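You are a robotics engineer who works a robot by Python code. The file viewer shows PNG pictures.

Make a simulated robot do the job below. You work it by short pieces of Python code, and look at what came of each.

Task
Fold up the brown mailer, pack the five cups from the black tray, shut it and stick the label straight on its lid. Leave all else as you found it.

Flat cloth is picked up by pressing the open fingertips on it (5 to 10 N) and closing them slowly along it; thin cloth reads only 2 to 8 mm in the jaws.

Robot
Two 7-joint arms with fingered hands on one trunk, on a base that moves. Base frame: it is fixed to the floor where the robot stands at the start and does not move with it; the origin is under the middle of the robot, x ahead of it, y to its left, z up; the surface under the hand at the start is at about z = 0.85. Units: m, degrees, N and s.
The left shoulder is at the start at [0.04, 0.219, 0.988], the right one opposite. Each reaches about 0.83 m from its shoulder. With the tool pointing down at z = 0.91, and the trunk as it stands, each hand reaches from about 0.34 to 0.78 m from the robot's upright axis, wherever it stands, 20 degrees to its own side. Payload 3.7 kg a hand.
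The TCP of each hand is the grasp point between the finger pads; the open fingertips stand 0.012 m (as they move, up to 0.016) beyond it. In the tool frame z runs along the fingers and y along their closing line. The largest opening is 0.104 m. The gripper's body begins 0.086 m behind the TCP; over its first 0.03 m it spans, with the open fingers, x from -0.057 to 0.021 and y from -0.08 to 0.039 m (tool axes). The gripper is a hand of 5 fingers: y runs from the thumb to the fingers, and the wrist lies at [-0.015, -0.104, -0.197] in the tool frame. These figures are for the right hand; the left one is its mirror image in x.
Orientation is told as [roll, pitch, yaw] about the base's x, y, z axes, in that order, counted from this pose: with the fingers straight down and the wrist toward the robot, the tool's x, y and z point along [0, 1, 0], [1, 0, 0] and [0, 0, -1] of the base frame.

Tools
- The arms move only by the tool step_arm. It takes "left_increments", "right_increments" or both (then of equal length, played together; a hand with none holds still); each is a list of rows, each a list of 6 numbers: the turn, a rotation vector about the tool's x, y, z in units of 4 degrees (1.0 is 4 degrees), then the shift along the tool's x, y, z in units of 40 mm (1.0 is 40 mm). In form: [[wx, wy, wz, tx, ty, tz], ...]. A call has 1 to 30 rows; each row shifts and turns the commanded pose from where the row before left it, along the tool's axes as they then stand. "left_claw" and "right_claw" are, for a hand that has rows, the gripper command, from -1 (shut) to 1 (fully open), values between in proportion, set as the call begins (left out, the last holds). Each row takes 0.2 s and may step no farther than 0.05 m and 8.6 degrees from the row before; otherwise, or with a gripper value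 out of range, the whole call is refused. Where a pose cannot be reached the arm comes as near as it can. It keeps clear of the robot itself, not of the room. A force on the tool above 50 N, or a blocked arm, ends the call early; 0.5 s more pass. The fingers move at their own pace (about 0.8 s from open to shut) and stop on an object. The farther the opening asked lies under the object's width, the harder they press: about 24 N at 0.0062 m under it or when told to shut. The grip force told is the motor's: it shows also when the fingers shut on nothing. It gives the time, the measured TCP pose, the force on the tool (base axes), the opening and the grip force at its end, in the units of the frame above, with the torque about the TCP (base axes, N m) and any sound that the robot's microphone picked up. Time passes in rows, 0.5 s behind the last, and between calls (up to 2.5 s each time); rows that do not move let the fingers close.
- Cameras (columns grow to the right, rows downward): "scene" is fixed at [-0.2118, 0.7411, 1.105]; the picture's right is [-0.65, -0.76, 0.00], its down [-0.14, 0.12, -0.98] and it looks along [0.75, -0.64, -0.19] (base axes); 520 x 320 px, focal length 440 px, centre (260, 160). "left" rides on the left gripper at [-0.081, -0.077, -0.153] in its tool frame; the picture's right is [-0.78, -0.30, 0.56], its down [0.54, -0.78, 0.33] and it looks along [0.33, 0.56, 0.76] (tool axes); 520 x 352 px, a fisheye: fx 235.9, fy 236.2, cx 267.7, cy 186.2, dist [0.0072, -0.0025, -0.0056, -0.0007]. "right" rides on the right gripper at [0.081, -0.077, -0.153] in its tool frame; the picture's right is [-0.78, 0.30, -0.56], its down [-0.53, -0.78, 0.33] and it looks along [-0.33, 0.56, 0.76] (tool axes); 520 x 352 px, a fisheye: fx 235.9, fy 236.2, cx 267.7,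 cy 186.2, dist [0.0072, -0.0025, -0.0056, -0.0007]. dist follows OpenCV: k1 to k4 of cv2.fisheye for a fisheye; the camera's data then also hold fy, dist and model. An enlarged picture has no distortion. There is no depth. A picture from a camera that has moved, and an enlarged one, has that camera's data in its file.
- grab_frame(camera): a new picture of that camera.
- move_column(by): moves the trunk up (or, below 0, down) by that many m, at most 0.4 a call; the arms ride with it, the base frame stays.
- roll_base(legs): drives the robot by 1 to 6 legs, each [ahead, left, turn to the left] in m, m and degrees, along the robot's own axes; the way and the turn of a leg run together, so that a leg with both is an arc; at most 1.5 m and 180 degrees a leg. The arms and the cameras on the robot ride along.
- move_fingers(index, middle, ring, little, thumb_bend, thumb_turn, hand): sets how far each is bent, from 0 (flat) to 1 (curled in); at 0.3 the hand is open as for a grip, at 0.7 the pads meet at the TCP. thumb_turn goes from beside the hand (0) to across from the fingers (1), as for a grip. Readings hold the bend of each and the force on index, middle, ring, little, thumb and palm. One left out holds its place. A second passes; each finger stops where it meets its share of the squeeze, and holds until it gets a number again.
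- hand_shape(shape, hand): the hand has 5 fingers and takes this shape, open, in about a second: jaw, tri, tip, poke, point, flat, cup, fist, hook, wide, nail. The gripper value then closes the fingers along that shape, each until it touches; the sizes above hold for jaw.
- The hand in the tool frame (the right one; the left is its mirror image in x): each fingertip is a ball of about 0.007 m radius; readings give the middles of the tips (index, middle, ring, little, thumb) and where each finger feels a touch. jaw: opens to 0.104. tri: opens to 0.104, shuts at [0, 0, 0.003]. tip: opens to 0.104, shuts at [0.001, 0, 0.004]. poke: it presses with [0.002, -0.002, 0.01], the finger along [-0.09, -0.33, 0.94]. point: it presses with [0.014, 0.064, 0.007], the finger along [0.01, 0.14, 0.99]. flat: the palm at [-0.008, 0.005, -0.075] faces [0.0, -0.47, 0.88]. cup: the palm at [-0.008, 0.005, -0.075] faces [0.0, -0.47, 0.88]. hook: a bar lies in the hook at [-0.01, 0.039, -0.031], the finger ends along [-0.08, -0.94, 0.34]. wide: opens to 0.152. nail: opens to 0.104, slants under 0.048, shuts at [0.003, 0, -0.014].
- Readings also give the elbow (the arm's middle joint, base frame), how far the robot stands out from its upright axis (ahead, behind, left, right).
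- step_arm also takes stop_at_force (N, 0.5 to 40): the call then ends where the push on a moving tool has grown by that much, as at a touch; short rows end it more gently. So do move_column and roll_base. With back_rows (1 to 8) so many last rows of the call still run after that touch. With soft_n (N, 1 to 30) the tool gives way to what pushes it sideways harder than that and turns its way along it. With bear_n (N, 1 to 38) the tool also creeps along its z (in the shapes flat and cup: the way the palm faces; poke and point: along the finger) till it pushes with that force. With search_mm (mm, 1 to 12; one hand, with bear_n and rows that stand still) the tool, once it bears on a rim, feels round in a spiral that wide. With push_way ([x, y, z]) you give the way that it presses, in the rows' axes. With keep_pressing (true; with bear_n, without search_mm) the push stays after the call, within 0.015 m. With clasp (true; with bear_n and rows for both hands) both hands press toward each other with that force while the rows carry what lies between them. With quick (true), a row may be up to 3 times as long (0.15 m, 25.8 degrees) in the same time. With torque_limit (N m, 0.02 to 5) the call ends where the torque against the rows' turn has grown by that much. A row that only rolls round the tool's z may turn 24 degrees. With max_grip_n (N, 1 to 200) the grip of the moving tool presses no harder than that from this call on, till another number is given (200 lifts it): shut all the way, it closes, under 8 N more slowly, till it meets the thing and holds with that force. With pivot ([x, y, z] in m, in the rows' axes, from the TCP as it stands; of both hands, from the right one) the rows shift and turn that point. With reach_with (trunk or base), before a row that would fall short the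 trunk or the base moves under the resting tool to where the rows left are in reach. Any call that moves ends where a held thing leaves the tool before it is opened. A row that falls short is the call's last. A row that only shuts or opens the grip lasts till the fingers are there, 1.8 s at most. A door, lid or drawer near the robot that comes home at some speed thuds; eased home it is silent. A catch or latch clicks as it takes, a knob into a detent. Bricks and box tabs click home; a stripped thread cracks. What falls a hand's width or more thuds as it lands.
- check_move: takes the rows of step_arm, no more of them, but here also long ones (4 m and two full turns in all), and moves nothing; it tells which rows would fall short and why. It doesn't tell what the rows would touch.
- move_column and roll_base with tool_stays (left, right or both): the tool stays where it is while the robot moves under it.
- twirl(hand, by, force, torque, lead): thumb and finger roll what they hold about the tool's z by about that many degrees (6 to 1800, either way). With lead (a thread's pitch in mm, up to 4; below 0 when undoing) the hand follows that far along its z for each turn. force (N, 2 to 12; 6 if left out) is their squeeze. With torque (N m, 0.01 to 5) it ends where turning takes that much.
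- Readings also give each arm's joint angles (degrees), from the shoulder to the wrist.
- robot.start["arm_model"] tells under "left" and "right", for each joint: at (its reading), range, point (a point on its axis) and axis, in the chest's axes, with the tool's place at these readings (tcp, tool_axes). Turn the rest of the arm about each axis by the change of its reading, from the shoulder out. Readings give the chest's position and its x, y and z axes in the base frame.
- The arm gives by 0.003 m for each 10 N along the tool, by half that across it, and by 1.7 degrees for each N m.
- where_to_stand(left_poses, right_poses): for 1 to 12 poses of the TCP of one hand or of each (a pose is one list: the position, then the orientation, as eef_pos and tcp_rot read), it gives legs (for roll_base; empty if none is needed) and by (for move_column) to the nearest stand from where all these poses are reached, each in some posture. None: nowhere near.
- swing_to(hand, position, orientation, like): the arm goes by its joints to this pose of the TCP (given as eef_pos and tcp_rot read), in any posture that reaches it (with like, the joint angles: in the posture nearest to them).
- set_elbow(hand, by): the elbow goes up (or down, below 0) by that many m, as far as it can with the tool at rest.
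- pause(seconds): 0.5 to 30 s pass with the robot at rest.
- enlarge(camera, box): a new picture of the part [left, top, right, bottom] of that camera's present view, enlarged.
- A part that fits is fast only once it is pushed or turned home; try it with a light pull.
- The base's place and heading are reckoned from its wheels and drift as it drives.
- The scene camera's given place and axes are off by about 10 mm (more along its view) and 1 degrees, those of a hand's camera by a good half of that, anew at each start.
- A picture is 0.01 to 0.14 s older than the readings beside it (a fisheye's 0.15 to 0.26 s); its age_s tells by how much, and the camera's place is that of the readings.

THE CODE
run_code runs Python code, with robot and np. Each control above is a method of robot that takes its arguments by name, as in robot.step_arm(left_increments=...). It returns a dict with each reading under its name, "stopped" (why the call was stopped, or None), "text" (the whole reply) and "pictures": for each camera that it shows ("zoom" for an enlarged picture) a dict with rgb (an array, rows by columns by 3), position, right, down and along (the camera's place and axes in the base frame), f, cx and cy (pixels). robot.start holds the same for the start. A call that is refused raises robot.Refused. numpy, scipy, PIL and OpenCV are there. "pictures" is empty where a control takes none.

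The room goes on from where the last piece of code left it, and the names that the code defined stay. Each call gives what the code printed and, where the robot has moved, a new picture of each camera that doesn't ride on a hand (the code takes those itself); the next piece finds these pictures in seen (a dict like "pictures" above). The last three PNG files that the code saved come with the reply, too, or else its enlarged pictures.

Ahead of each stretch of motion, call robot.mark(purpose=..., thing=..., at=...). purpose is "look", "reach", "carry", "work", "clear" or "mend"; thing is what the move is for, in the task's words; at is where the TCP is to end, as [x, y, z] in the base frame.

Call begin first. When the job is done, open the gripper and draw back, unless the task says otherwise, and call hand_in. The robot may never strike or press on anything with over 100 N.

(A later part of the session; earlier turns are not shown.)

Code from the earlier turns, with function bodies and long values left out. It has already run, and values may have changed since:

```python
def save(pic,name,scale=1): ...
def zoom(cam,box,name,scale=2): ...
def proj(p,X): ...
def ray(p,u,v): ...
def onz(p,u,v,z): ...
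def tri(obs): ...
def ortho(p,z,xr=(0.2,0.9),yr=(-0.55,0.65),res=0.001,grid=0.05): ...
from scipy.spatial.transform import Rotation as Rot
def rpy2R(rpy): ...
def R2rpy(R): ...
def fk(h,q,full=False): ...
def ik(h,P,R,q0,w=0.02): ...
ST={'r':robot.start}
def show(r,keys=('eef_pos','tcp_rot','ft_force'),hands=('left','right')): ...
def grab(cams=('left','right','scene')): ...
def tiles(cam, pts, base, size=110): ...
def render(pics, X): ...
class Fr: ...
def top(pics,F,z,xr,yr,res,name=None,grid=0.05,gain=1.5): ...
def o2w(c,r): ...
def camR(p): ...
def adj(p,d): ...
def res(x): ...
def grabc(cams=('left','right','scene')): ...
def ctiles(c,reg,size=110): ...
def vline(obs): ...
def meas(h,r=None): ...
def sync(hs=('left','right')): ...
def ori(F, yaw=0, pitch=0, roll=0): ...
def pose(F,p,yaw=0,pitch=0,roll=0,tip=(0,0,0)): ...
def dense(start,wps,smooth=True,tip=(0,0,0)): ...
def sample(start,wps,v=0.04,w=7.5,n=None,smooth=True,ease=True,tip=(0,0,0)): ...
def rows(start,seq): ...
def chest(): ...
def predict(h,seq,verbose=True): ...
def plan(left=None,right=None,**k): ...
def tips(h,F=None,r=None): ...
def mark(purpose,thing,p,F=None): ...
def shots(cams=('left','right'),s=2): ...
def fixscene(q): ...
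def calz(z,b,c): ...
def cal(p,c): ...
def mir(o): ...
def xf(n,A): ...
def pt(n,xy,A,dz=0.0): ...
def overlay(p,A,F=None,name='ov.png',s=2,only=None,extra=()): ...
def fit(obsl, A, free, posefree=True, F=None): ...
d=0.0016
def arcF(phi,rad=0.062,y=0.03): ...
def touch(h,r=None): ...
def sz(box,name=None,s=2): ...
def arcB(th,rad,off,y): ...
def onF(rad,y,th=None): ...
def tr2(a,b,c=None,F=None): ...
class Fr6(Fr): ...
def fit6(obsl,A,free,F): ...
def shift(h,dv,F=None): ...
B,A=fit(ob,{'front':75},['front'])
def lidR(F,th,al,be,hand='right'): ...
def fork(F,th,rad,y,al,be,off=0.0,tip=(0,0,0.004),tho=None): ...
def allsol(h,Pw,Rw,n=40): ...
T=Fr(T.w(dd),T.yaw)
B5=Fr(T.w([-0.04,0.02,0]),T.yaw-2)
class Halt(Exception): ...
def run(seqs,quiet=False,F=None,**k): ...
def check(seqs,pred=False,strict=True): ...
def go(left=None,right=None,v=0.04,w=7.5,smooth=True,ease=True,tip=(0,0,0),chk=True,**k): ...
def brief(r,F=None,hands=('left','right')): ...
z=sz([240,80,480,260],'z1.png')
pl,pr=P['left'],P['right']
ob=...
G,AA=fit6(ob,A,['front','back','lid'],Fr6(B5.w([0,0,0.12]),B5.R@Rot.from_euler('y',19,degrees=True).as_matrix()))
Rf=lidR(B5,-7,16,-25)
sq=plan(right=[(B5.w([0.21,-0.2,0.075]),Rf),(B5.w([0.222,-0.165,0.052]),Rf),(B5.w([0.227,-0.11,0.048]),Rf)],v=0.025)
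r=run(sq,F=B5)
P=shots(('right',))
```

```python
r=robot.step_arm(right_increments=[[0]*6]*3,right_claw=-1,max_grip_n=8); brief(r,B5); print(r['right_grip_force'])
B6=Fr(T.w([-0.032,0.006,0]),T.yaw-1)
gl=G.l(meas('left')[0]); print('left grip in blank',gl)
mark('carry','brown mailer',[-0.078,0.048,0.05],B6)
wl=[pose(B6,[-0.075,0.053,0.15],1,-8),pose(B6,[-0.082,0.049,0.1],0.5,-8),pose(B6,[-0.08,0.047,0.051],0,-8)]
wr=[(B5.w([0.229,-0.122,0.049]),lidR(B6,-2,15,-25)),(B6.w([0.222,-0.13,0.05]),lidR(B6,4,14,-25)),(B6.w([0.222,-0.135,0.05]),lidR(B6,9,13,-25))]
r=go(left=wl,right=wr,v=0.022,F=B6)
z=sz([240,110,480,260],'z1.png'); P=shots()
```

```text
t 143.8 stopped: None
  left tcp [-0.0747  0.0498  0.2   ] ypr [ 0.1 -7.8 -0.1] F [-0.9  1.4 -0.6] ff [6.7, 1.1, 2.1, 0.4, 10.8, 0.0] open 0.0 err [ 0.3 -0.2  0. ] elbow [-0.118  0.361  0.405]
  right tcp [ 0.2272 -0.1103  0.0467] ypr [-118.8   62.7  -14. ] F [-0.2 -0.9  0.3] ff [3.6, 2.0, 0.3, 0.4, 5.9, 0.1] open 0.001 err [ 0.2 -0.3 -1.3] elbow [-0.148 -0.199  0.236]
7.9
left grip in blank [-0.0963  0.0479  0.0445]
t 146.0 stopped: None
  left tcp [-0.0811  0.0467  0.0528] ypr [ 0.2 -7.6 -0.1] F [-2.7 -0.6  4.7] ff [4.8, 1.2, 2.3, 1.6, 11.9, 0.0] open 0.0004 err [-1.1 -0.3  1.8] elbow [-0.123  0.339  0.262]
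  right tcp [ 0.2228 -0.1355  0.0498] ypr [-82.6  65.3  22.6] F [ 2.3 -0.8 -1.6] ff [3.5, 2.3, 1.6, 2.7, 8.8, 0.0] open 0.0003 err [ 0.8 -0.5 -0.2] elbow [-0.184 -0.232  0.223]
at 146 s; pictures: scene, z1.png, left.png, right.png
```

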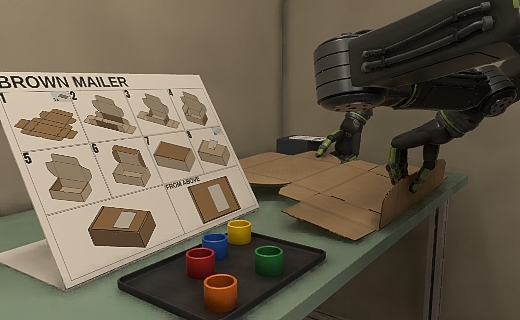

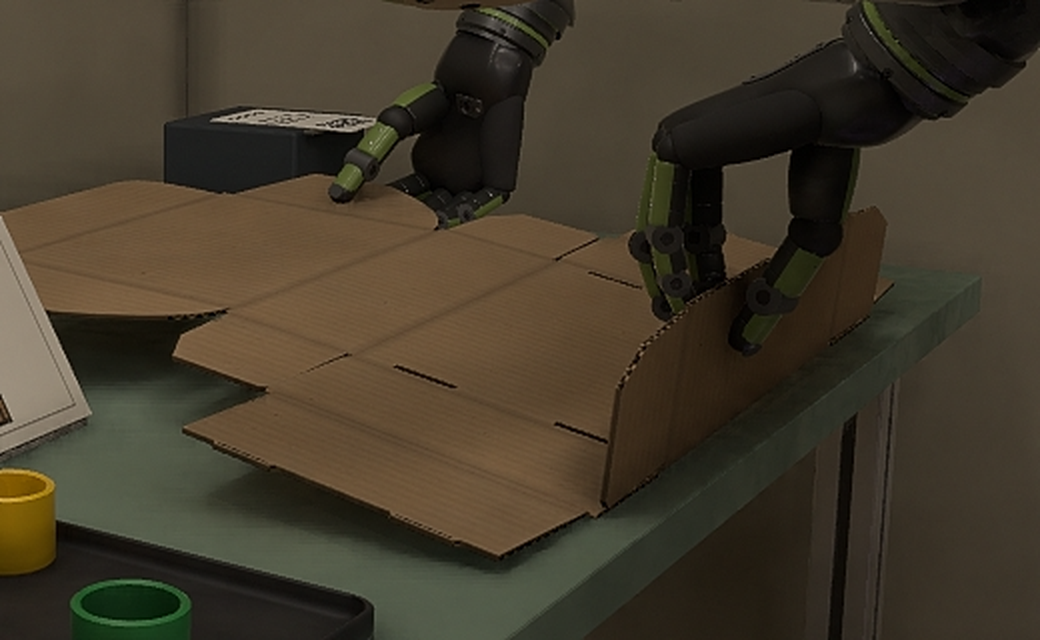

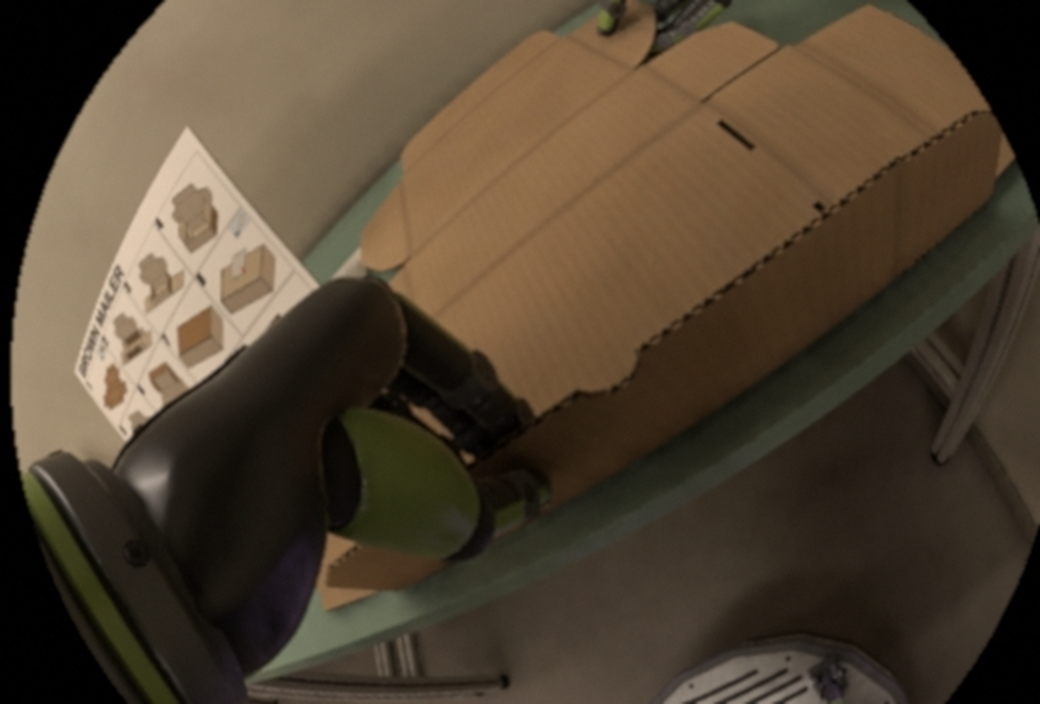

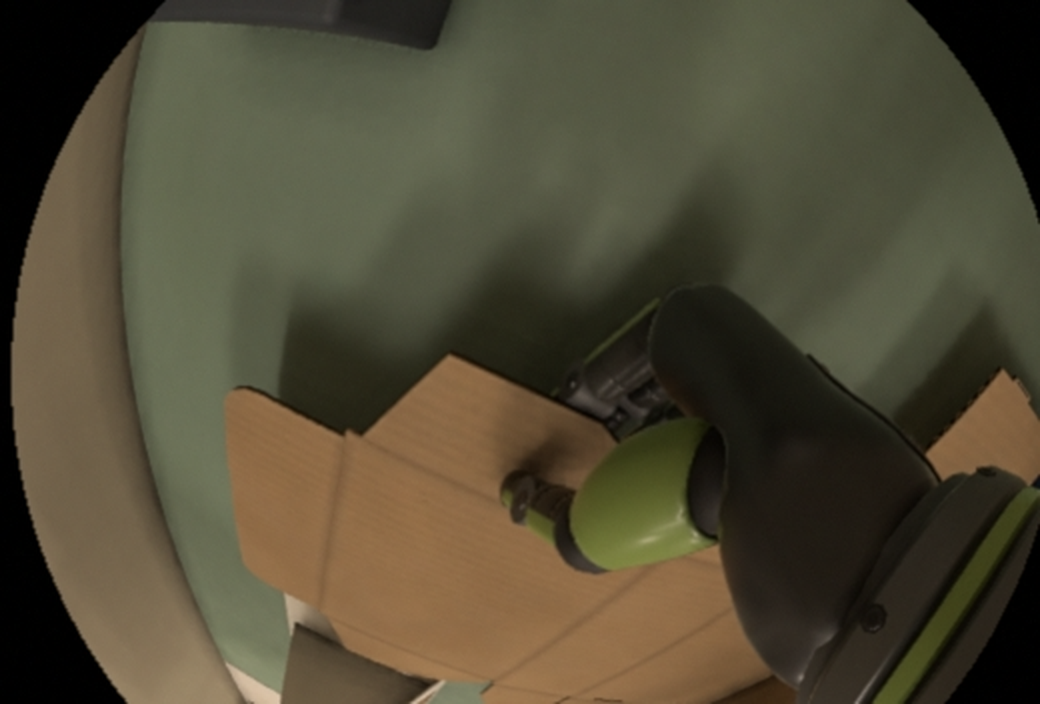

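```python
mark('reach','brown mailer base',[0.0,-0.035,0.012],B6)
r=robot.step_arm(left_increments=[[0]*6],left_claw=0.5); brief(r,B6)
r=go(left=[pose(B6,[-0.092,0.043,0.1],-2,-7),pose(B6,[-0.05,0.01,0.11],-10,-2),pose(B6,[0.0,-0.03,0.075],-15,1)],v=0.03,F=B6)
r=go(left=[pose(B6,[0.003,-0.033,0.036],-15,1.5)],left_claw=-0.25,v=0.012,F=B6)
z=sz([240,110,480,260],'z1.png'); P=shots()
```

```text
t 147.8 stopped: None
  left tcp [-0.0806  0.0471  0.0538] ypr [ 0.3 -7.7 -0.2] F [0.4 0.1 0.3] ff [0.1, 0.0, 0.0, 0.2, 0.0, 0.0] open 0.0755 err [-0.6  0.1  2.8] elbow [-0.123  0.339  0.262]
  right tcp [ 0.2224 -0.1352  0.0494] ypr [-83.1  65.3  21.9] F [-0.8  0.  -0.4] ff [3.9, 2.9, 0.8, 0.4, 7.3, 0.1] open 0.0001 err [ 0.4 -0.2 -0.6] elbow [-0.181 -0.231  0.221]
t 149.9 stopped: None
  left tcp [ 0.0007 -0.0286  0.0768] ypr [-15.    1.3  -0.4] F [-0.1 -0.1  0.4] ff [0.0, 0.0, 0.0, 0.0, 0.1, 0.0] open 0.0755 err [0.7 1.4 1.8] elbow [-0.129  0.315  0.272]
  right tcp [ 0.2224 -0.135   0.0495] ypr [-83.1  65.2  21.9] F [ 0.3  0.1 -0.4] ff [3.9, 3.2, 0.7, 0.3, 7.4, 0.1] open 0.0001 err [ 0.4  0.  -0.5] elbow [-0.183 -0.233  0.223]
t 151.4 stopped: None
  left tcp [ 0.0042 -0.0328  0.0354] ypr [-15.    1.7   0. ] F [-0.3 -0.7  3.4] ff [1.0, 1.2, 0.0, 0.1, 0.0, 0.1] open 0.0397 err [ 1.2  0.2 -0.6] elbow [-0.138  0.311  0.255]
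  right tcp [ 0.2212 -0.1347  0.048 ] ypr [-82.2  65.3  22.9] F [ 0.5 -0.9 -2.7] ff [3.2, 3.2, 1.3, 3.2, 9.0, 0.1] open 0.0009 err [-0.8  0.3 -2. ] elbow [-0.183 -0.231  0.225]
at 151 s; pictures: scene, z1.png, left.png, right.png
```

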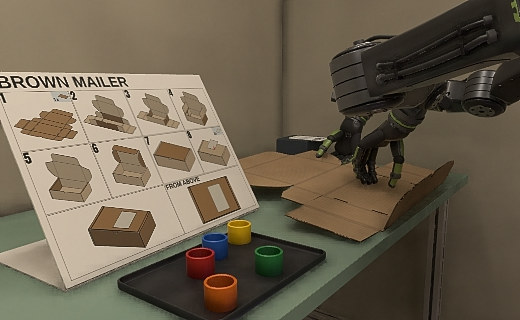

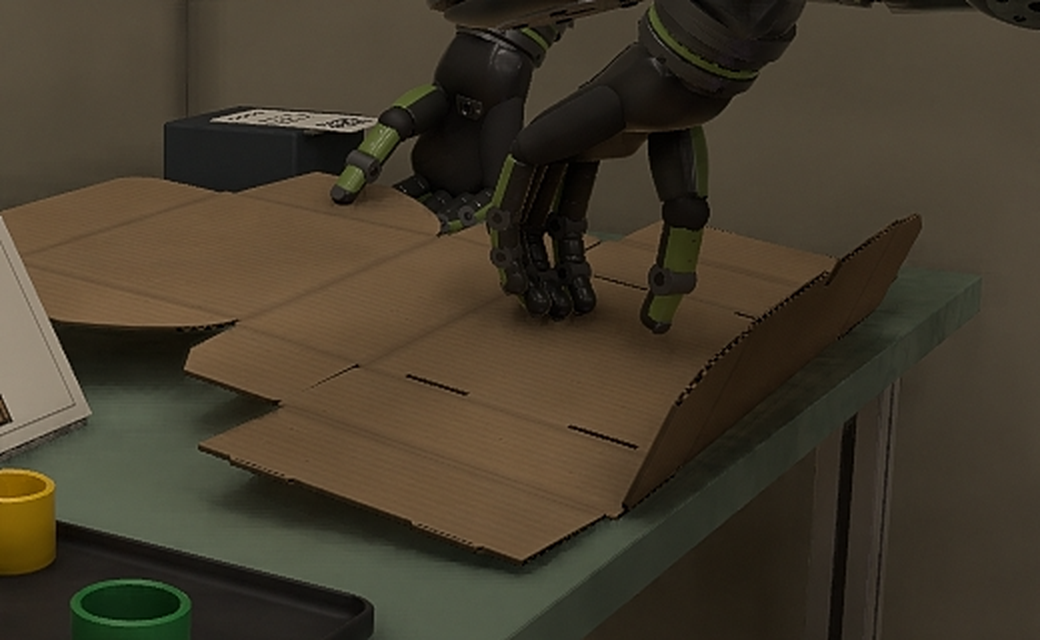

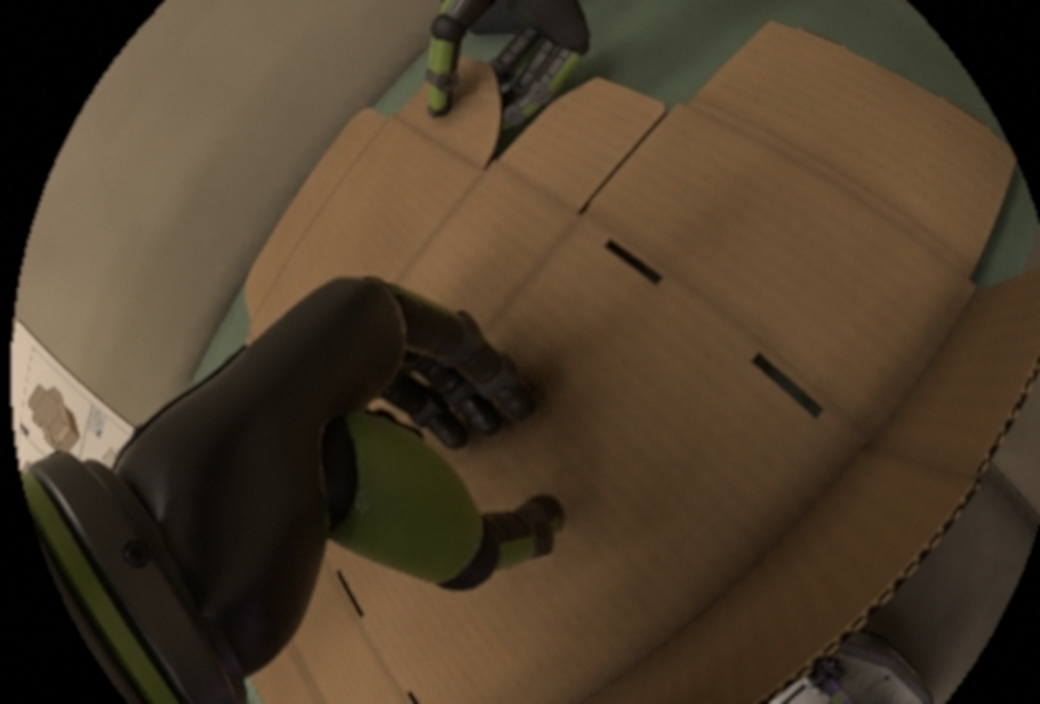

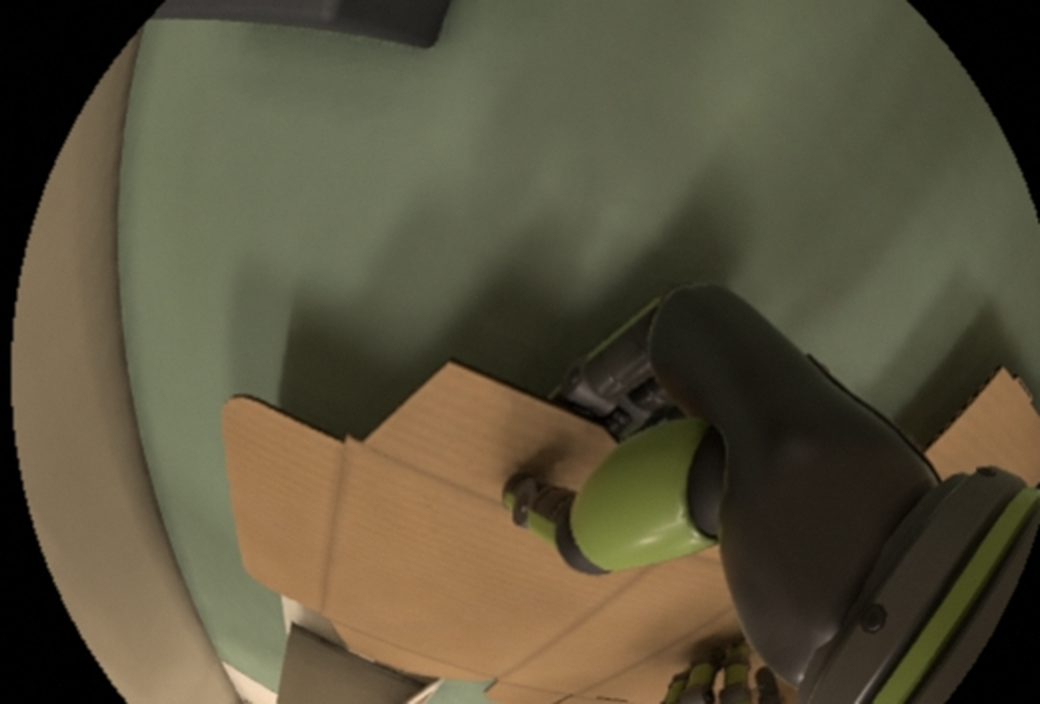

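```python
pl,pr=P['left'],P['right']
ob=[(z,(436,385),'base',(0.041,0.115),d),(z,(603,436),'base',(-0.041,0.115),d),(z,(522,560),'inL',(-0.0712,0.274),d),(z,(199,445),'inL',(0.0712,0.274),d),(z,(237,321),'lid',(0.152,0.111),d),(z,(679,405),'eFL',(-0.133,0.1915),0),(z,(920,217),'eFR',(-0.133,-0.1915),0),
(pl,(633,261),'base',(0.041,-0.115),d),(pl,(787,384),'base',(-0.041,-0.115),d),(pl,(485,167),'lid',(0.152,-0.111),d),(pl,(770,21),'inR',(0.0712,-0.274),d),(pl,(596,77),'eBR',(0.133,-0.1915),d),
(pr,(450,361),'dustR',(0.273,-0.1755),d),(pr,(346,437),'lid',(0.3025,-0.111),d),(pr,(1003,368),'inR',(0.0712,-0.274),d)]
G,AA=fit6(ob,A,['front','back','lid','dustR'],Fr6(B6.w([0,0,0.012]),B6.R@Rot.from_euler('y',-9,degrees=True).as_matrix()))
print('front corners',B6.l(G.w([[-0.0772,0.12,0],[-0.0772,-0.12,0]]))); print('R tcp in blank',G.l(meas('right')[0]),tips('right',G)[[0,1,4]])
```

```text
origin in T [-0.0408  0.0006  0.0187] ypr in T [ 1.4 -7.8 -2.1] {'front': 73.5, 'back': -1.5, 'lid': -1.2, 'dustR': 5.9} res [3.5 2.9 4.  3.4 3.2 2.4 2.  0.8 0.4 2.2 2.5 0.9 1.2 0.1 3.5]
front corners [[-0.0895  0.1111  0.004 ]
 [-0.0807 -0.1286  0.0126]]
R tcp in blank [ 0.2262 -0.1384 -0.0064] [[ 0.2311 -0.1385 -0.0107]
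 [ 0.2159 -0.1327 -0.0099]
 [ 0.2268 -0.1324  0.0039]]
at 151 s; pictures: none, as the robot has not moved
```

```python
B=Fr(T.w([-0.0405,0.0,0]),T.yaw+1.4)
TZ=(0,0,0)
mark('work','brown mailer back wall',arcB(100,0.149,0,-0.135))
r=go(left=[pose(B6,[0.003,-0.033,0.005],-15,1.5)],right=[fork(B,19,0.149,-0.138,12,-25,tip=TZ,tho=16)],v=0.008)
r=robot.step_arm(right_increments=[[0]*6],right_claw=-0.8); brief(r)
wr=[fork(B,th,0.148,-0.134,al,be,-0.004,tip=TZ) for th,al,be in ((32,11,-22),(46,9,-18),(60,6,-14))]
r=go(right=wr,v=0.02,w=6); print(touch('right'),r['right_joint angles'])
z=sz([220,60,480,260]); AA=dict(A,back=60,front=74); overlay(z,AA,name='z1.png'); P=grabc(('left',)); overlay(P['left'],AA,name='left.png')
```

```text
t 152.9 stopped: None
  left tcp [ 0.0115 -0.0279  0.0162] ypr [-17.5   0.4  -0.5] F [-1.9  2.8 19.1] ff [14.3, 4.3, 0.1, 0.0, 0.0, 0.0] open 0.0383 err [ 1.2 -0.5 11.2] elbow [-0.143  0.311  0.23 ]
  right tcp [ 0.2199 -0.1368  0.0496] ypr [-66.5  63.   39.2] F [ 1.4 -0.5 -4. ] ff [2.2, 3.9, 2.2, 4.6, 8.4, 0.0] open 0.001 err [ 1.8  1.2 -0.9] elbow [-0.205 -0.244  0.215]
t 154.6 stopped: None
  left tcp [ 0.0097 -0.0258  0.0148] ypr [-17.5   0.4  -0.5] F [-4.1  3.6 17.7] ff [14.0, 4.4, 0.0, 0.1, 0.1, 0.0] open 0.0402 err [-0.6  1.5  9.8] elbow [-0.144  0.311  0.227]
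  right tcp [ 0.2189 -0.1367  0.0493] ypr [-66.3  63.1  39.4] F [ 1.   1.7 -1.5] ff [0.1, 0.3, 0.4, 1.6, 0.0, 0.1] open 0.0057 err [ 0.8  1.3 -1.2] elbow [-0.203 -0.242  0.214]
t 156.9 stopped: None
  left tcp [ 0.0108 -0.0258  0.0155] ypr [-17.5   0.3  -0.4] F [-3.8  5.  19.2] ff [14.4, 5.2, 0.1, 0.0, 0.0, 0.0] open 0.0388 err [ 0.6  1.6 10.5] elbow [-0.143  0.312  0.227]
  right tcp [ 0.1465 -0.1332  0.1326] ypr [-16.4  29.9  87.7] F [ 2.7  0.8 -2.4] ff [0.1, 0.8, 0.6, 1.1, 0.0, 0.1] open 0.0056 err [-1.2  0.8  0.4] elbow [-0.324 -0.29   0.178]
[None, [0.1426, -0.1278, 0.122], [0.1349, -0.1302, 0.1064], [0.1253, -0.1398, 0.0916], None] [10.2, 58.4, -5.5, 84.5, 117.9, -45.4, 47.9]
at 157 s; pictures: scene, z1.png, left.png
```

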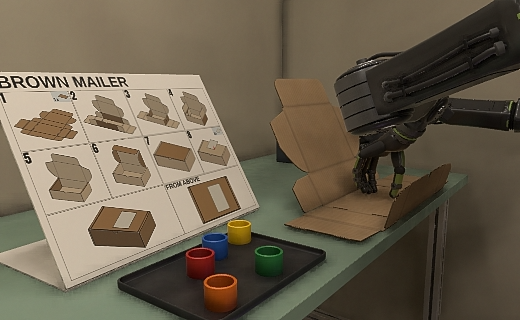

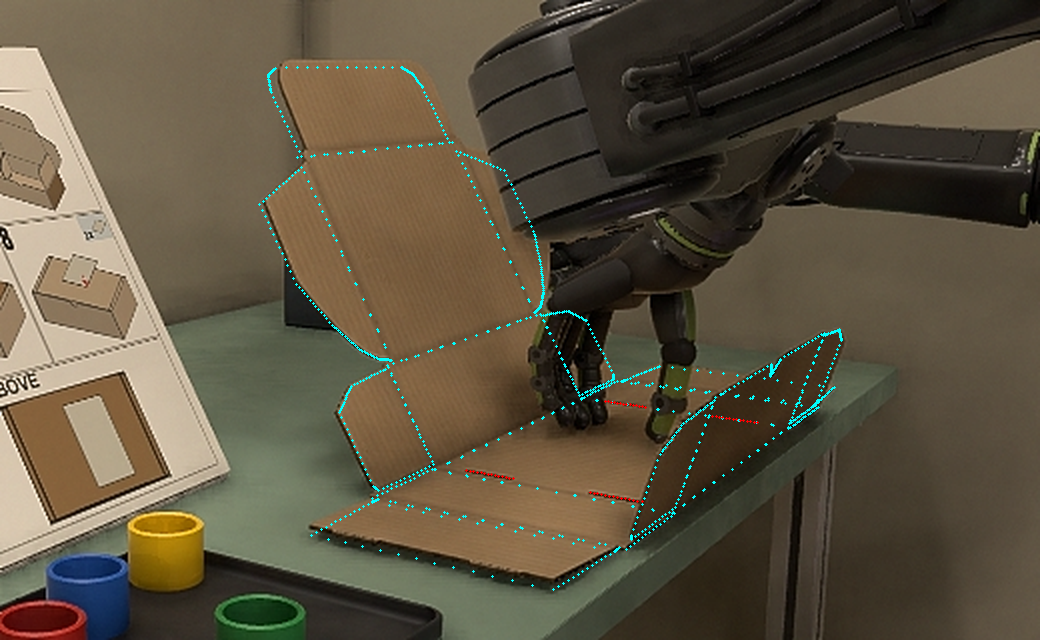

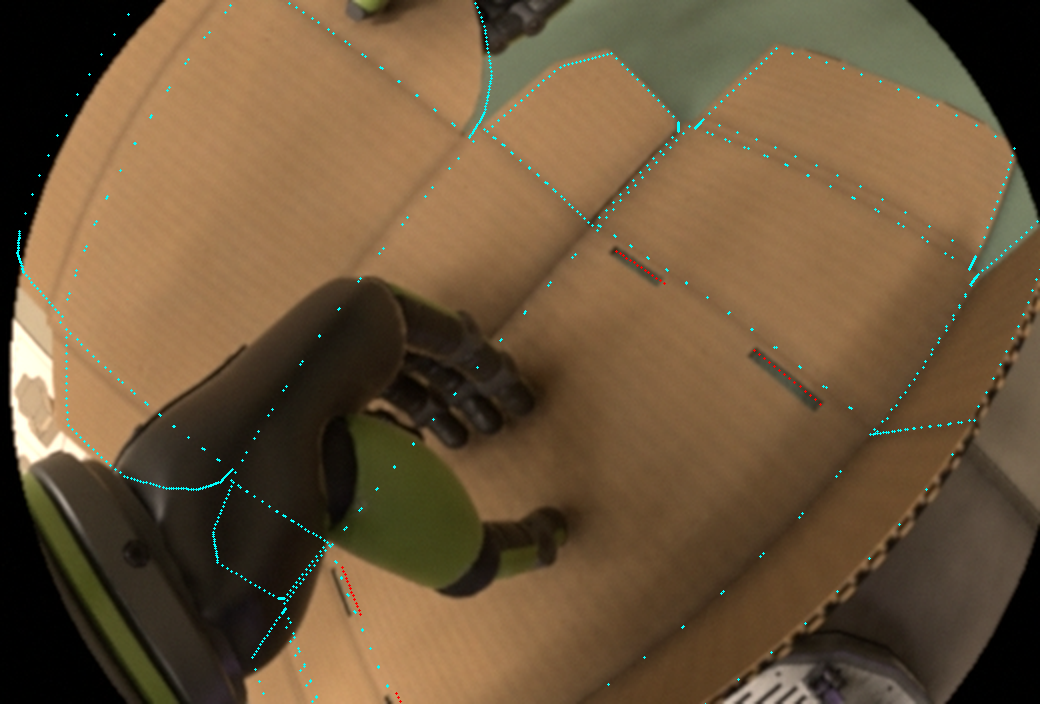

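```python
r=go(right=[fork(B,th,0.148,-0.132,al,be,-0.004,tip=TZ) for th,al,be in ((72,3,-10),(84,0,-6))],v=0.02,w=6); print(touch('right'),touch('left'),r['right_joint angles'])
z=sz([220,40,480,260]); AA=dict(A,back=84,front=74); overlay(z,AA,name='z1.png')
r=go(right=[fork(B,th,0.148,-0.132,al,be,-0.002,tip=TZ) for th,al,be in ((68,4,-10),(52,6,-12),(38,7,-14))],v=0.025,w=7); print(touch('right'))
z=sz([220,40,480,260]); AA=dict(A,back=38,front=74); overlay(z,AA,name='z2.png')
```

```text
t 158.6 stopped: None
  left tcp [ 0.0112 -0.0263  0.015 ] ypr [-17.6   0.3  -0.3] F [-1.8  2.9 17.6] ff [10.5, 7.5, 0.0, 0.0, 0.0, 0.1] open 0.0405 err [ 1.   1.1 10. ] elbow [-0.142  0.312  0.231]
  right tcp [ 0.0876 -0.1317  0.15  ] ypr [-6.   5.6 89.3] F [ 1.3 -1.8  0.4] ff [0.0, 1.1, 0.7, 0.1, 0.0, 0.1] open 0.0055 err [-1.1  0.3  0.4] elbow [-0.357 -0.26   0.13 ]
[None, [0.0889, -0.127, 0.1381], [0.0873, -0.1297, 0.1214], None, None] [[0.0364, -0.0451, 0.0022], [0.0374, -0.0248, 0.0024], None, None, None] [0.0, 48.0, 12.8, 85.6, 127.9, -57.3, 14.2]
t 161.3 stopped: None
  left tcp [ 0.0111 -0.0277  0.016 ] ypr [-17.6   0.2  -0.5] F [-0.4  0.8 16.5] ff [15.0, 2.6, 0.0, 0.0, 0.0, 0.1] open 0.0402 err [ 0.8 -0.4 11. ] elbow [-0.145  0.31   0.228]
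  right tcp [ 0.1927 -0.1299  0.0938] ypr [-22.7  51.1  79.4] F [0.9 0.7 0.1] ff [0.0, 0.2, 0.0, 0.1, 0.1, 0.0] open 0.0057 err [ 0.1  2.1 -0.9] elbow [-0.258 -0.273  0.195]
None
at 161 s; pictures: scene, z1.png, z2.png
```

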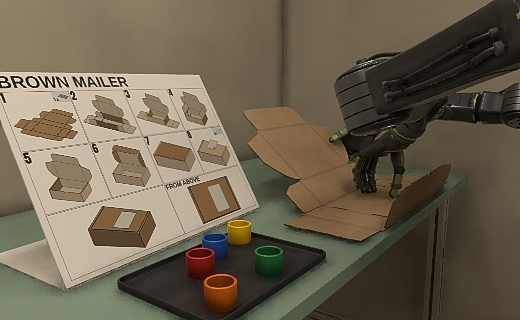

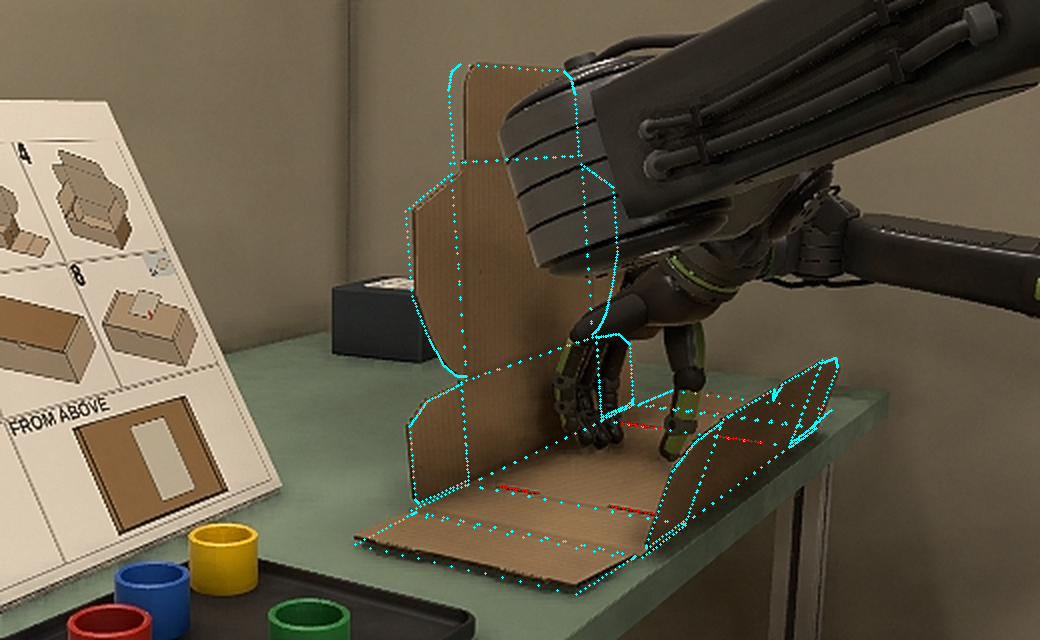

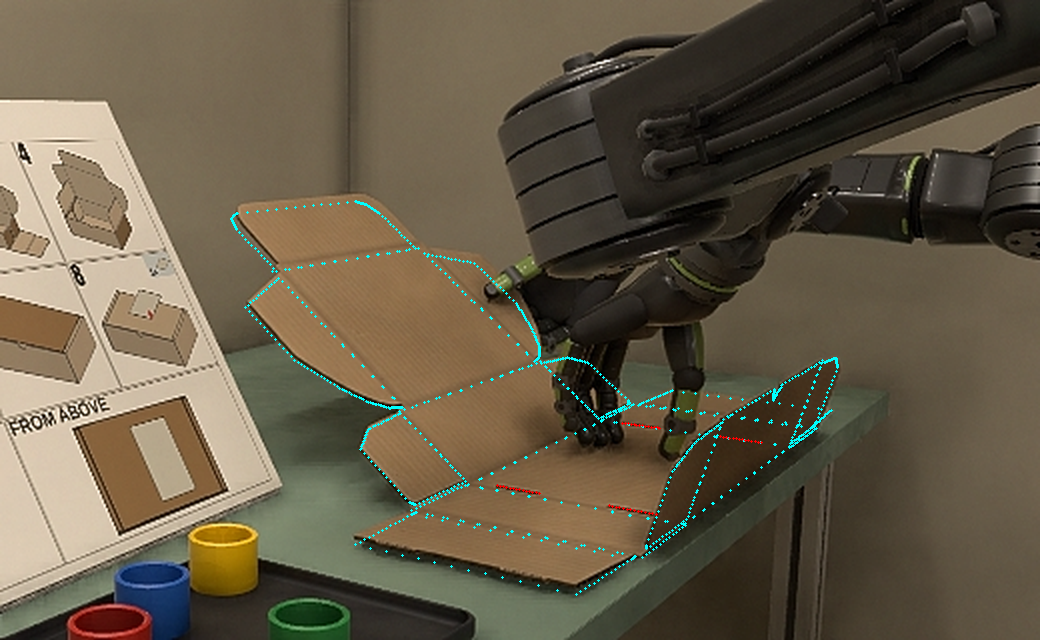

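```python
mark('reach','brown mailer left wing',[-0.003,0.238,0.01])
r=go(left=[pose(B,[0.008,-0.025,0.04],-17,0),pose(B,[0.0,0.1,0.055],-20,-1),pose(B,[-0.003,0.235,0.04],-22,-1.3),pose(B,[-0.003,0.238,0.02],-22,-1.3)],left_claw=0.55)
r=go(left=[pose(B,[-0.003,0.238,-0.001],-22,-1.3)],v=0.007); print(touch('left'))
r=robot.move_fingers(hand='right',thumb_turn=0.0,thumb_bend=0.3); brief(r); print(r['right_fingertips'],r['right_bend'])
TF=np.array([-0.011,0.009,0.004])
wr=[fork(B,th,rad,y,al,be,0.009,TF) for th,rad,y,al,be in ((55,0.138,-0.125,5,-10),(75,0.138,-0.12,1,-4),(95,0.138,-0.112,-4,4),(112,0.132,-0.106,-9,12),(128,0.124,-0.102,-13,20))]
wr2=[fork(B,th,rad,y,al,be,0.009,TF) for th,rad,y,al,be in ((142,0.118,-0.10,-16,27),(154,0.115,-0.10,-18,32))]
sq=plan(right=wr+wr2,v=0.025,w=7,tip=TF); check(sq,True,False)
```

```text
t 163.7 stopped: None
  left tcp [-0.0036  0.239   0.0221] ypr [-22.2  -1.   -0.2] F [ 0.3  0.7 -0.1] ff [0.0, 0.0, 0.0, 0.0, 0.0, 0.1] open 0.0789 err [-0.6  1.   2.1] elbow [-0.175  0.585  0.237]
  right tcp [ 0.1923 -0.132   0.0933] ypr [-22.6  51.3  79.3] F [-0.1 -0.6 -0.1] ff [0.1, 0.1, 0.1, 0.0, 0.0, 0.0] open 0.0057 err [-0.3  0.  -1.4] elbow [-0.257 -0.271  0.199]
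t 165.0 stopped: None
  left tcp [-0.0006  0.2366  0.0142] ypr [-22.   -0.8  -0.3] F [ 2.3 -1.  27.3] ff [0.0, 6.7, 0.1, 0.1, 20.6, 0.0] open 0.0811 err [ 2.4 -1.4 15.2] elbow [-0.175  0.582  0.231]
  right tcp [ 0.1919 -0.1325  0.0956] ypr [-22.5  51.1  79.3] F [ 0.   0.2 -0.9] ff [0.1, 0.1, 0.1, 0.0, 0.0, 0.1] open 0.0057 err [-0.7 -0.5  0.9] elbow [-0.256 -0.272  0.196]
[None, [0.045, 0.2288, 0.0049], None, None, [-0.0547, 0.2546, 0.0029]]
t 166.3 stopped: None
  left tcp [-0.0027  0.2371  0.015 ] ypr [-22.   -1.2  -0.3] F [-1.   2.6 28.4] ff [0.0, 10.2, 0.0, 0.1, 17.9, 0.0] open 0.0813 err [ 0.3 -0.9 16. ] elbow [-0.179  0.583  0.23 ]
  right tcp [ 0.1914 -0.1323  0.0961] ypr [-22.5  51.1  79.3] F [ 0.8 -0.5 -1. ] ff [0.2, 0.2, 0.1, 0.0, 0.0, 0.1] open 0.0481 err [-1.1 -0.3  1.4] elbow [-0.256 -0.272  0.196]
[[0.0056, 0.0062, 0.0036], [-0.0118, 0.0069, 0.004], [-0.0286, 0.0086, 0.0025], [-0.0437, 0.0098, -0.0116], [0.01, -0.0541, 0.0033]] [0.7, 0.69, 0.68, 0.69, 0.32, 0.91]
every row is in reach
right n 19 max err 0.0000 0.0 q end [ -6.  37.  23.  85. 123. -91. -61.] elbow [-0.3868 -0.2222  0.0916] wrist [-0.1111 -0.3225  0.0996] min y elbow/wrist -0.278 -0.326
at 166 s; pictures: scene
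```

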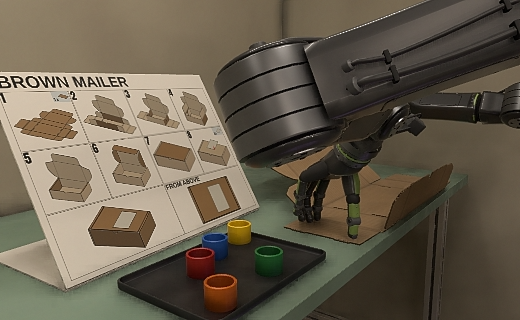

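```python
mark('work','brown mailer back wall',arcB(154,0.115,0.009,-0.10))
r=go(right=wr[:4],v=0.022,w=6,tip=TF); print(r['right_fingertips'][4],r['right_bend'],touch('right'),r['right_joint angles'])
z=sz([220,40,480,260]); AA=dict(A,back=112,front=74); overlay(z,AA,name='z1.png'); P=grabc(('left','right')); overlay(P['left'],AA,name='left.png'); overlay(P['right'],AA,name='right.png')
```

```text
t 169.8 stopped: None
  left tcp [-0.0017  0.2368  0.0153] ypr [-22.2  -0.8  -0.3] F [ 1.8  1.5 27.2] ff [0.1, 5.6, 0.0, 0.0, 21.9, 0.1] open 0.0826 err [ 1.3 -1.2 16.3] elbow [-0.177  0.581  0.229]
  right tcp [ 0.0223 -0.1097  0.1341] ypr [ 12.5 -20.   76.3] F [0.3 0.5 0.4] ff [0.4, 0.8, 0.2, 0.0, 0.0, 0.0] open 0.0725 err [-2.   0.3 -1.6] elbow [-0.357 -0.245  0.113]
[0.0597, -0.0586, -0.0137] [0.7, 0.69, 0.68, 0.69, 0.33, 0.58] [[0.0207, -0.1043, 0.1384], [0.0276, -0.1057, 0.1229], None, None, None] [0.7, 43.7, 16.2, 82.3, 131.9, -77.9, -18.2]
at 170 s; pictures: scene, z1.png, left.png, right.png
```

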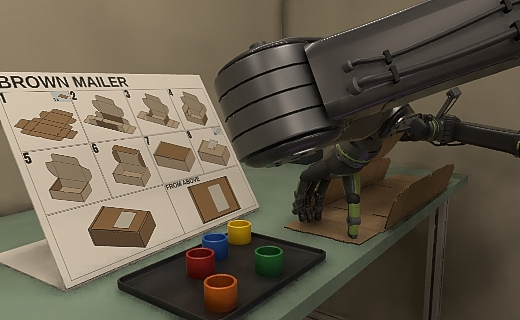

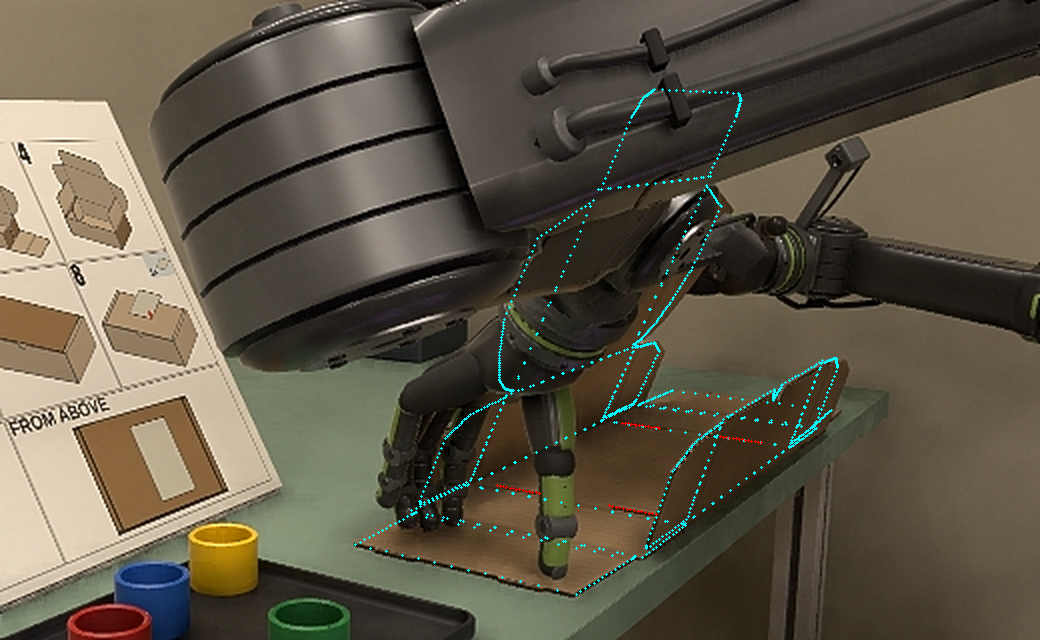

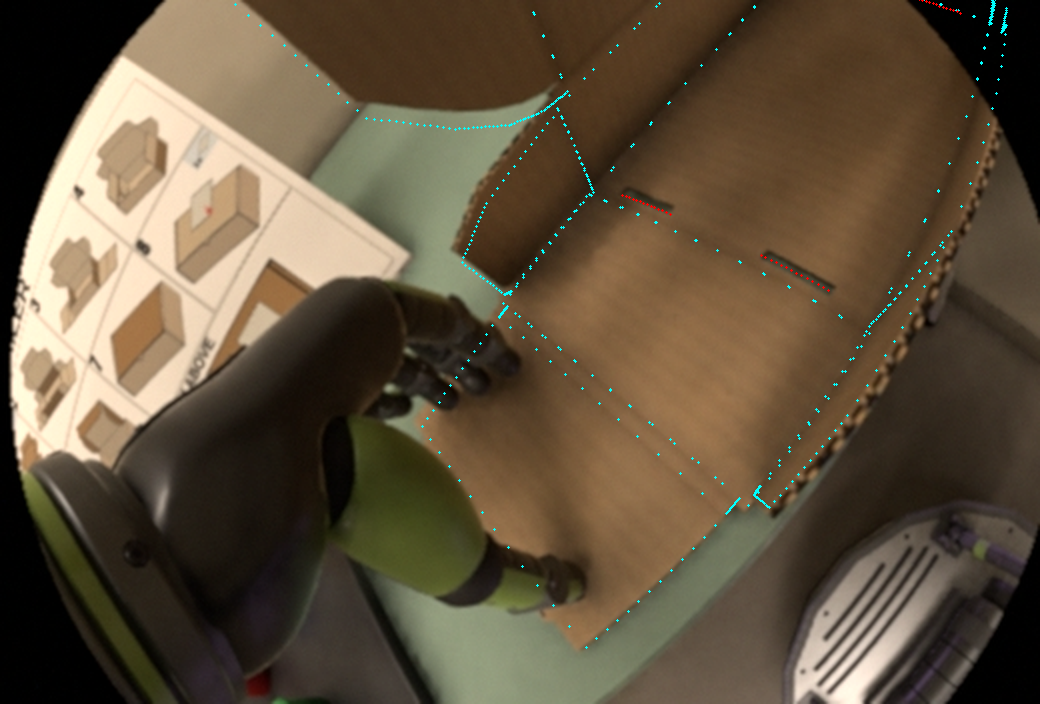

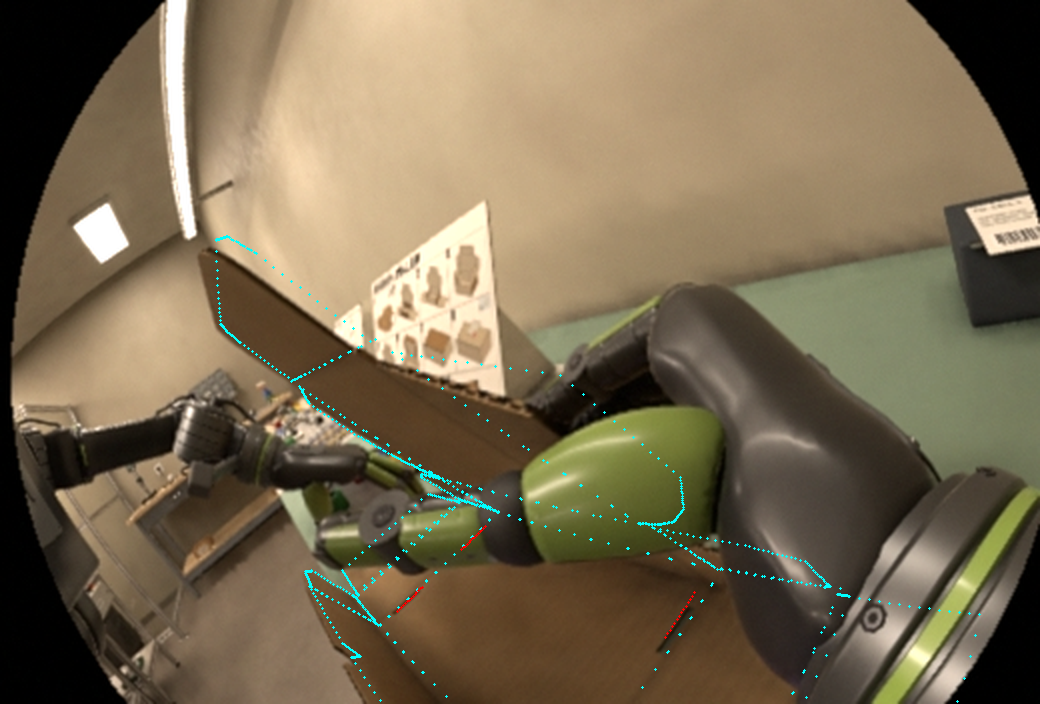

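```python
r=robot.move_fingers(hand='right',thumb_turn=0.0); brief(r); print(r['right_fingertips'][4],r['right_bend'])
z=sz([220,40,480,260]); P=grabc(('left','right')); pl,pr=P['left'],P['right']
ob=[(pl,(648,199),'base',(0.041,0.115),d),(pl,(798,272),'base',(-0.041,0.115),d),(pl,(583,649),'inL',(-0.0712,0.274),d),(pl,(452,249),'eBL',(0.133,0.1915),0),(pl,(362,101),'dustL',(0.217,0.1755),0),
(z,(577,594),'inL',(-0.0712,0.274),d),(z,(849,360),'eFR',(-0.133,-0.1915),0),(z,(840,411),'inR',(-0.0712,-0.274),d),(pr,(672,627),'base',(0.041,-0.115),d)]
B,A=fit(ob,dict(A,back=108),['front','back','lid'])
overlay(pl,A,name='left.png'); overlay(pr,A,name='right.png')
```

```text
t 171.8 stopped: None
  left tcp [-0.0013  0.2362  0.015 ] ypr [-22.1  -0.8  -0.3] F [ 0.9  1.1 26.6] ff [2.4, 4.0, 0.1, 0.1, 20.5, 0.0] open 0.0818 err [ 1.7 -1.8 16. ] elbow [-0.177  0.581  0.229]
  right tcp [ 0.0228 -0.1108  0.134 ] ypr [ 12.5 -20.   76.4] F [ 0.8 -0.1  1.4] ff [0.2, 0.7, 0.1, 0.0, 0.0, 0.1] open 0.0875 err [-1.5 -0.9 -1.7] elbow [-0.357 -0.245  0.113]
[0.0818, -0.0524, -0.0313] [0.7, 0.69, 0.68, 0.69, 0.34, 0.41]
origin in T [-0.0451 -0.002   0.    ] yaw in T 0.30 {'front': 76.0, 'back': 103.5, 'lid': 12.3} res [2.  1.5 0.4 0.2 2.4 2.1 6.3 2.9 3.4]
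at 172 s; pictures: scene, left.png, right.png
```

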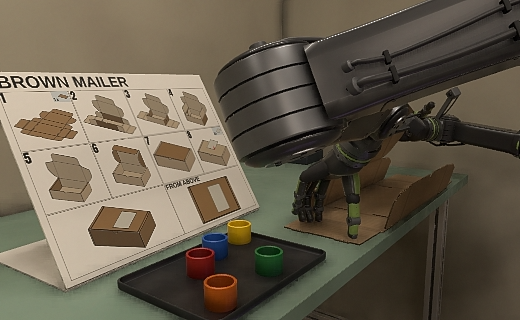

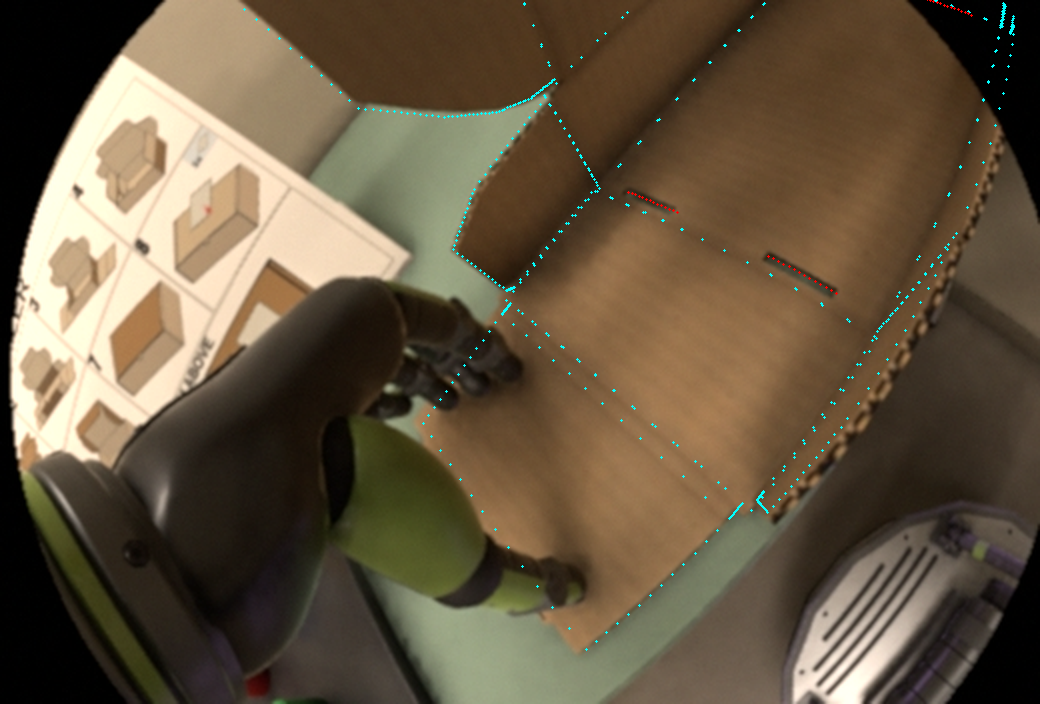

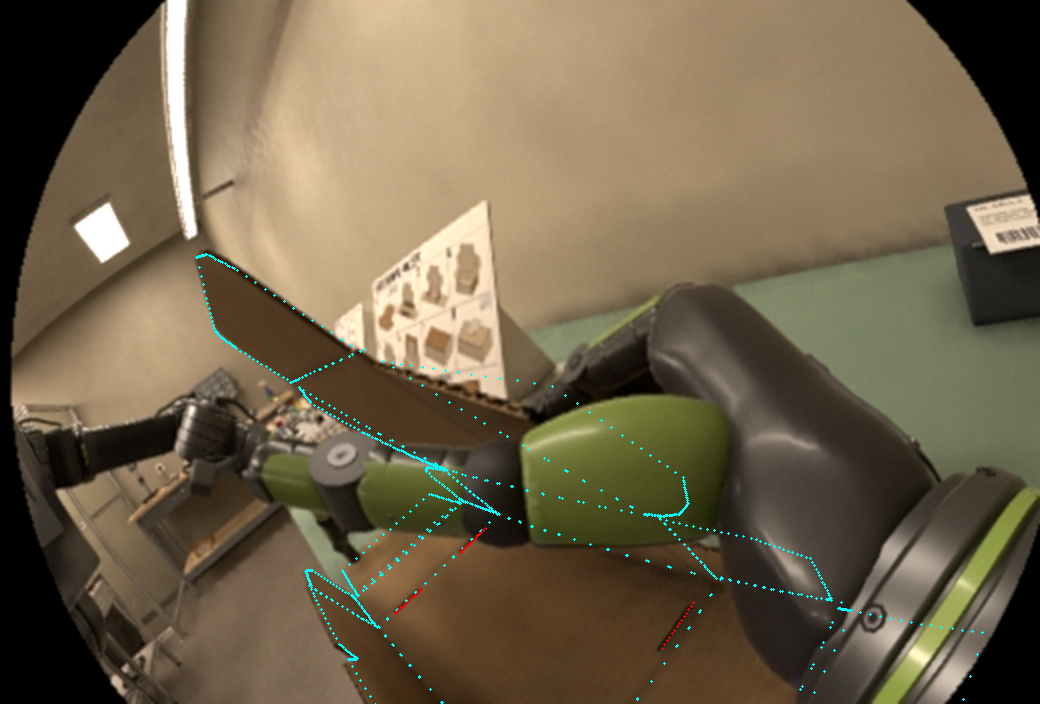

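```python
wr2=[fork(B,th,rad,y,al,be,0.009,TF) for th,rad,y,al,be in ((120,0.124,-0.105,-11,17),(132,0.116,-0.104,-14,23),(143,0.11,-0.104,-16,28),(153,0.107,-0.104,-17,31))]
r=go(right=wr2,v=0.012,w=4,tip=TF); print(r['right_fingertips'][4],touch('right'),r['right_joint angles'])
z=sz([220,40,480,260]); P=grabc(('left','right')); pl,pr=P['left'],P['right']
AA=dict(A,back=148,lid=12); overlay(z,AA,name='z1.png'); overlay(pl,AA,name='left.png'); overlay(pr,AA,name='right.png')
```

```text
t 174.7 stopped: None
  left tcp [-0.0034  0.2371  0.0147] ypr [-21.2  -0.8  -0.4] F [ 2.6 -1.3 25.2] ff [0.0, 5.8, 0.0, 0.0, 19.9, 0.0] open 0.0818 err [-0.4 -2.7 15.7] elbow [-0.177  0.581  0.229]
  right tcp [-0.0302 -0.1076  0.0671] ypr [ 44.3 -46.1  35.6] F [-1.5 -0.6 16.3] ff [2.2, 8.7, 5.3, 1.4, 2.3, 0.0] open 0.0974 err [-2.1  0.8  7.7] elbow [-0.386 -0.224  0.093]
[0.0923, -0.0424, -0.0442] [[-0.0331, -0.098, 0.0701], [-0.0111, -0.0968, 0.061], [-0.0001, -0.1089, 0.0588], [0.0117, -0.126, 0.059], [-0.0867, -0.1677, 0.1063]] [-5.7, 37.6, 23.9, 83.9, 125.7, -91.1, -62.1]
at 175 s; pictures: scene, z1.png, left.png, right.png
```

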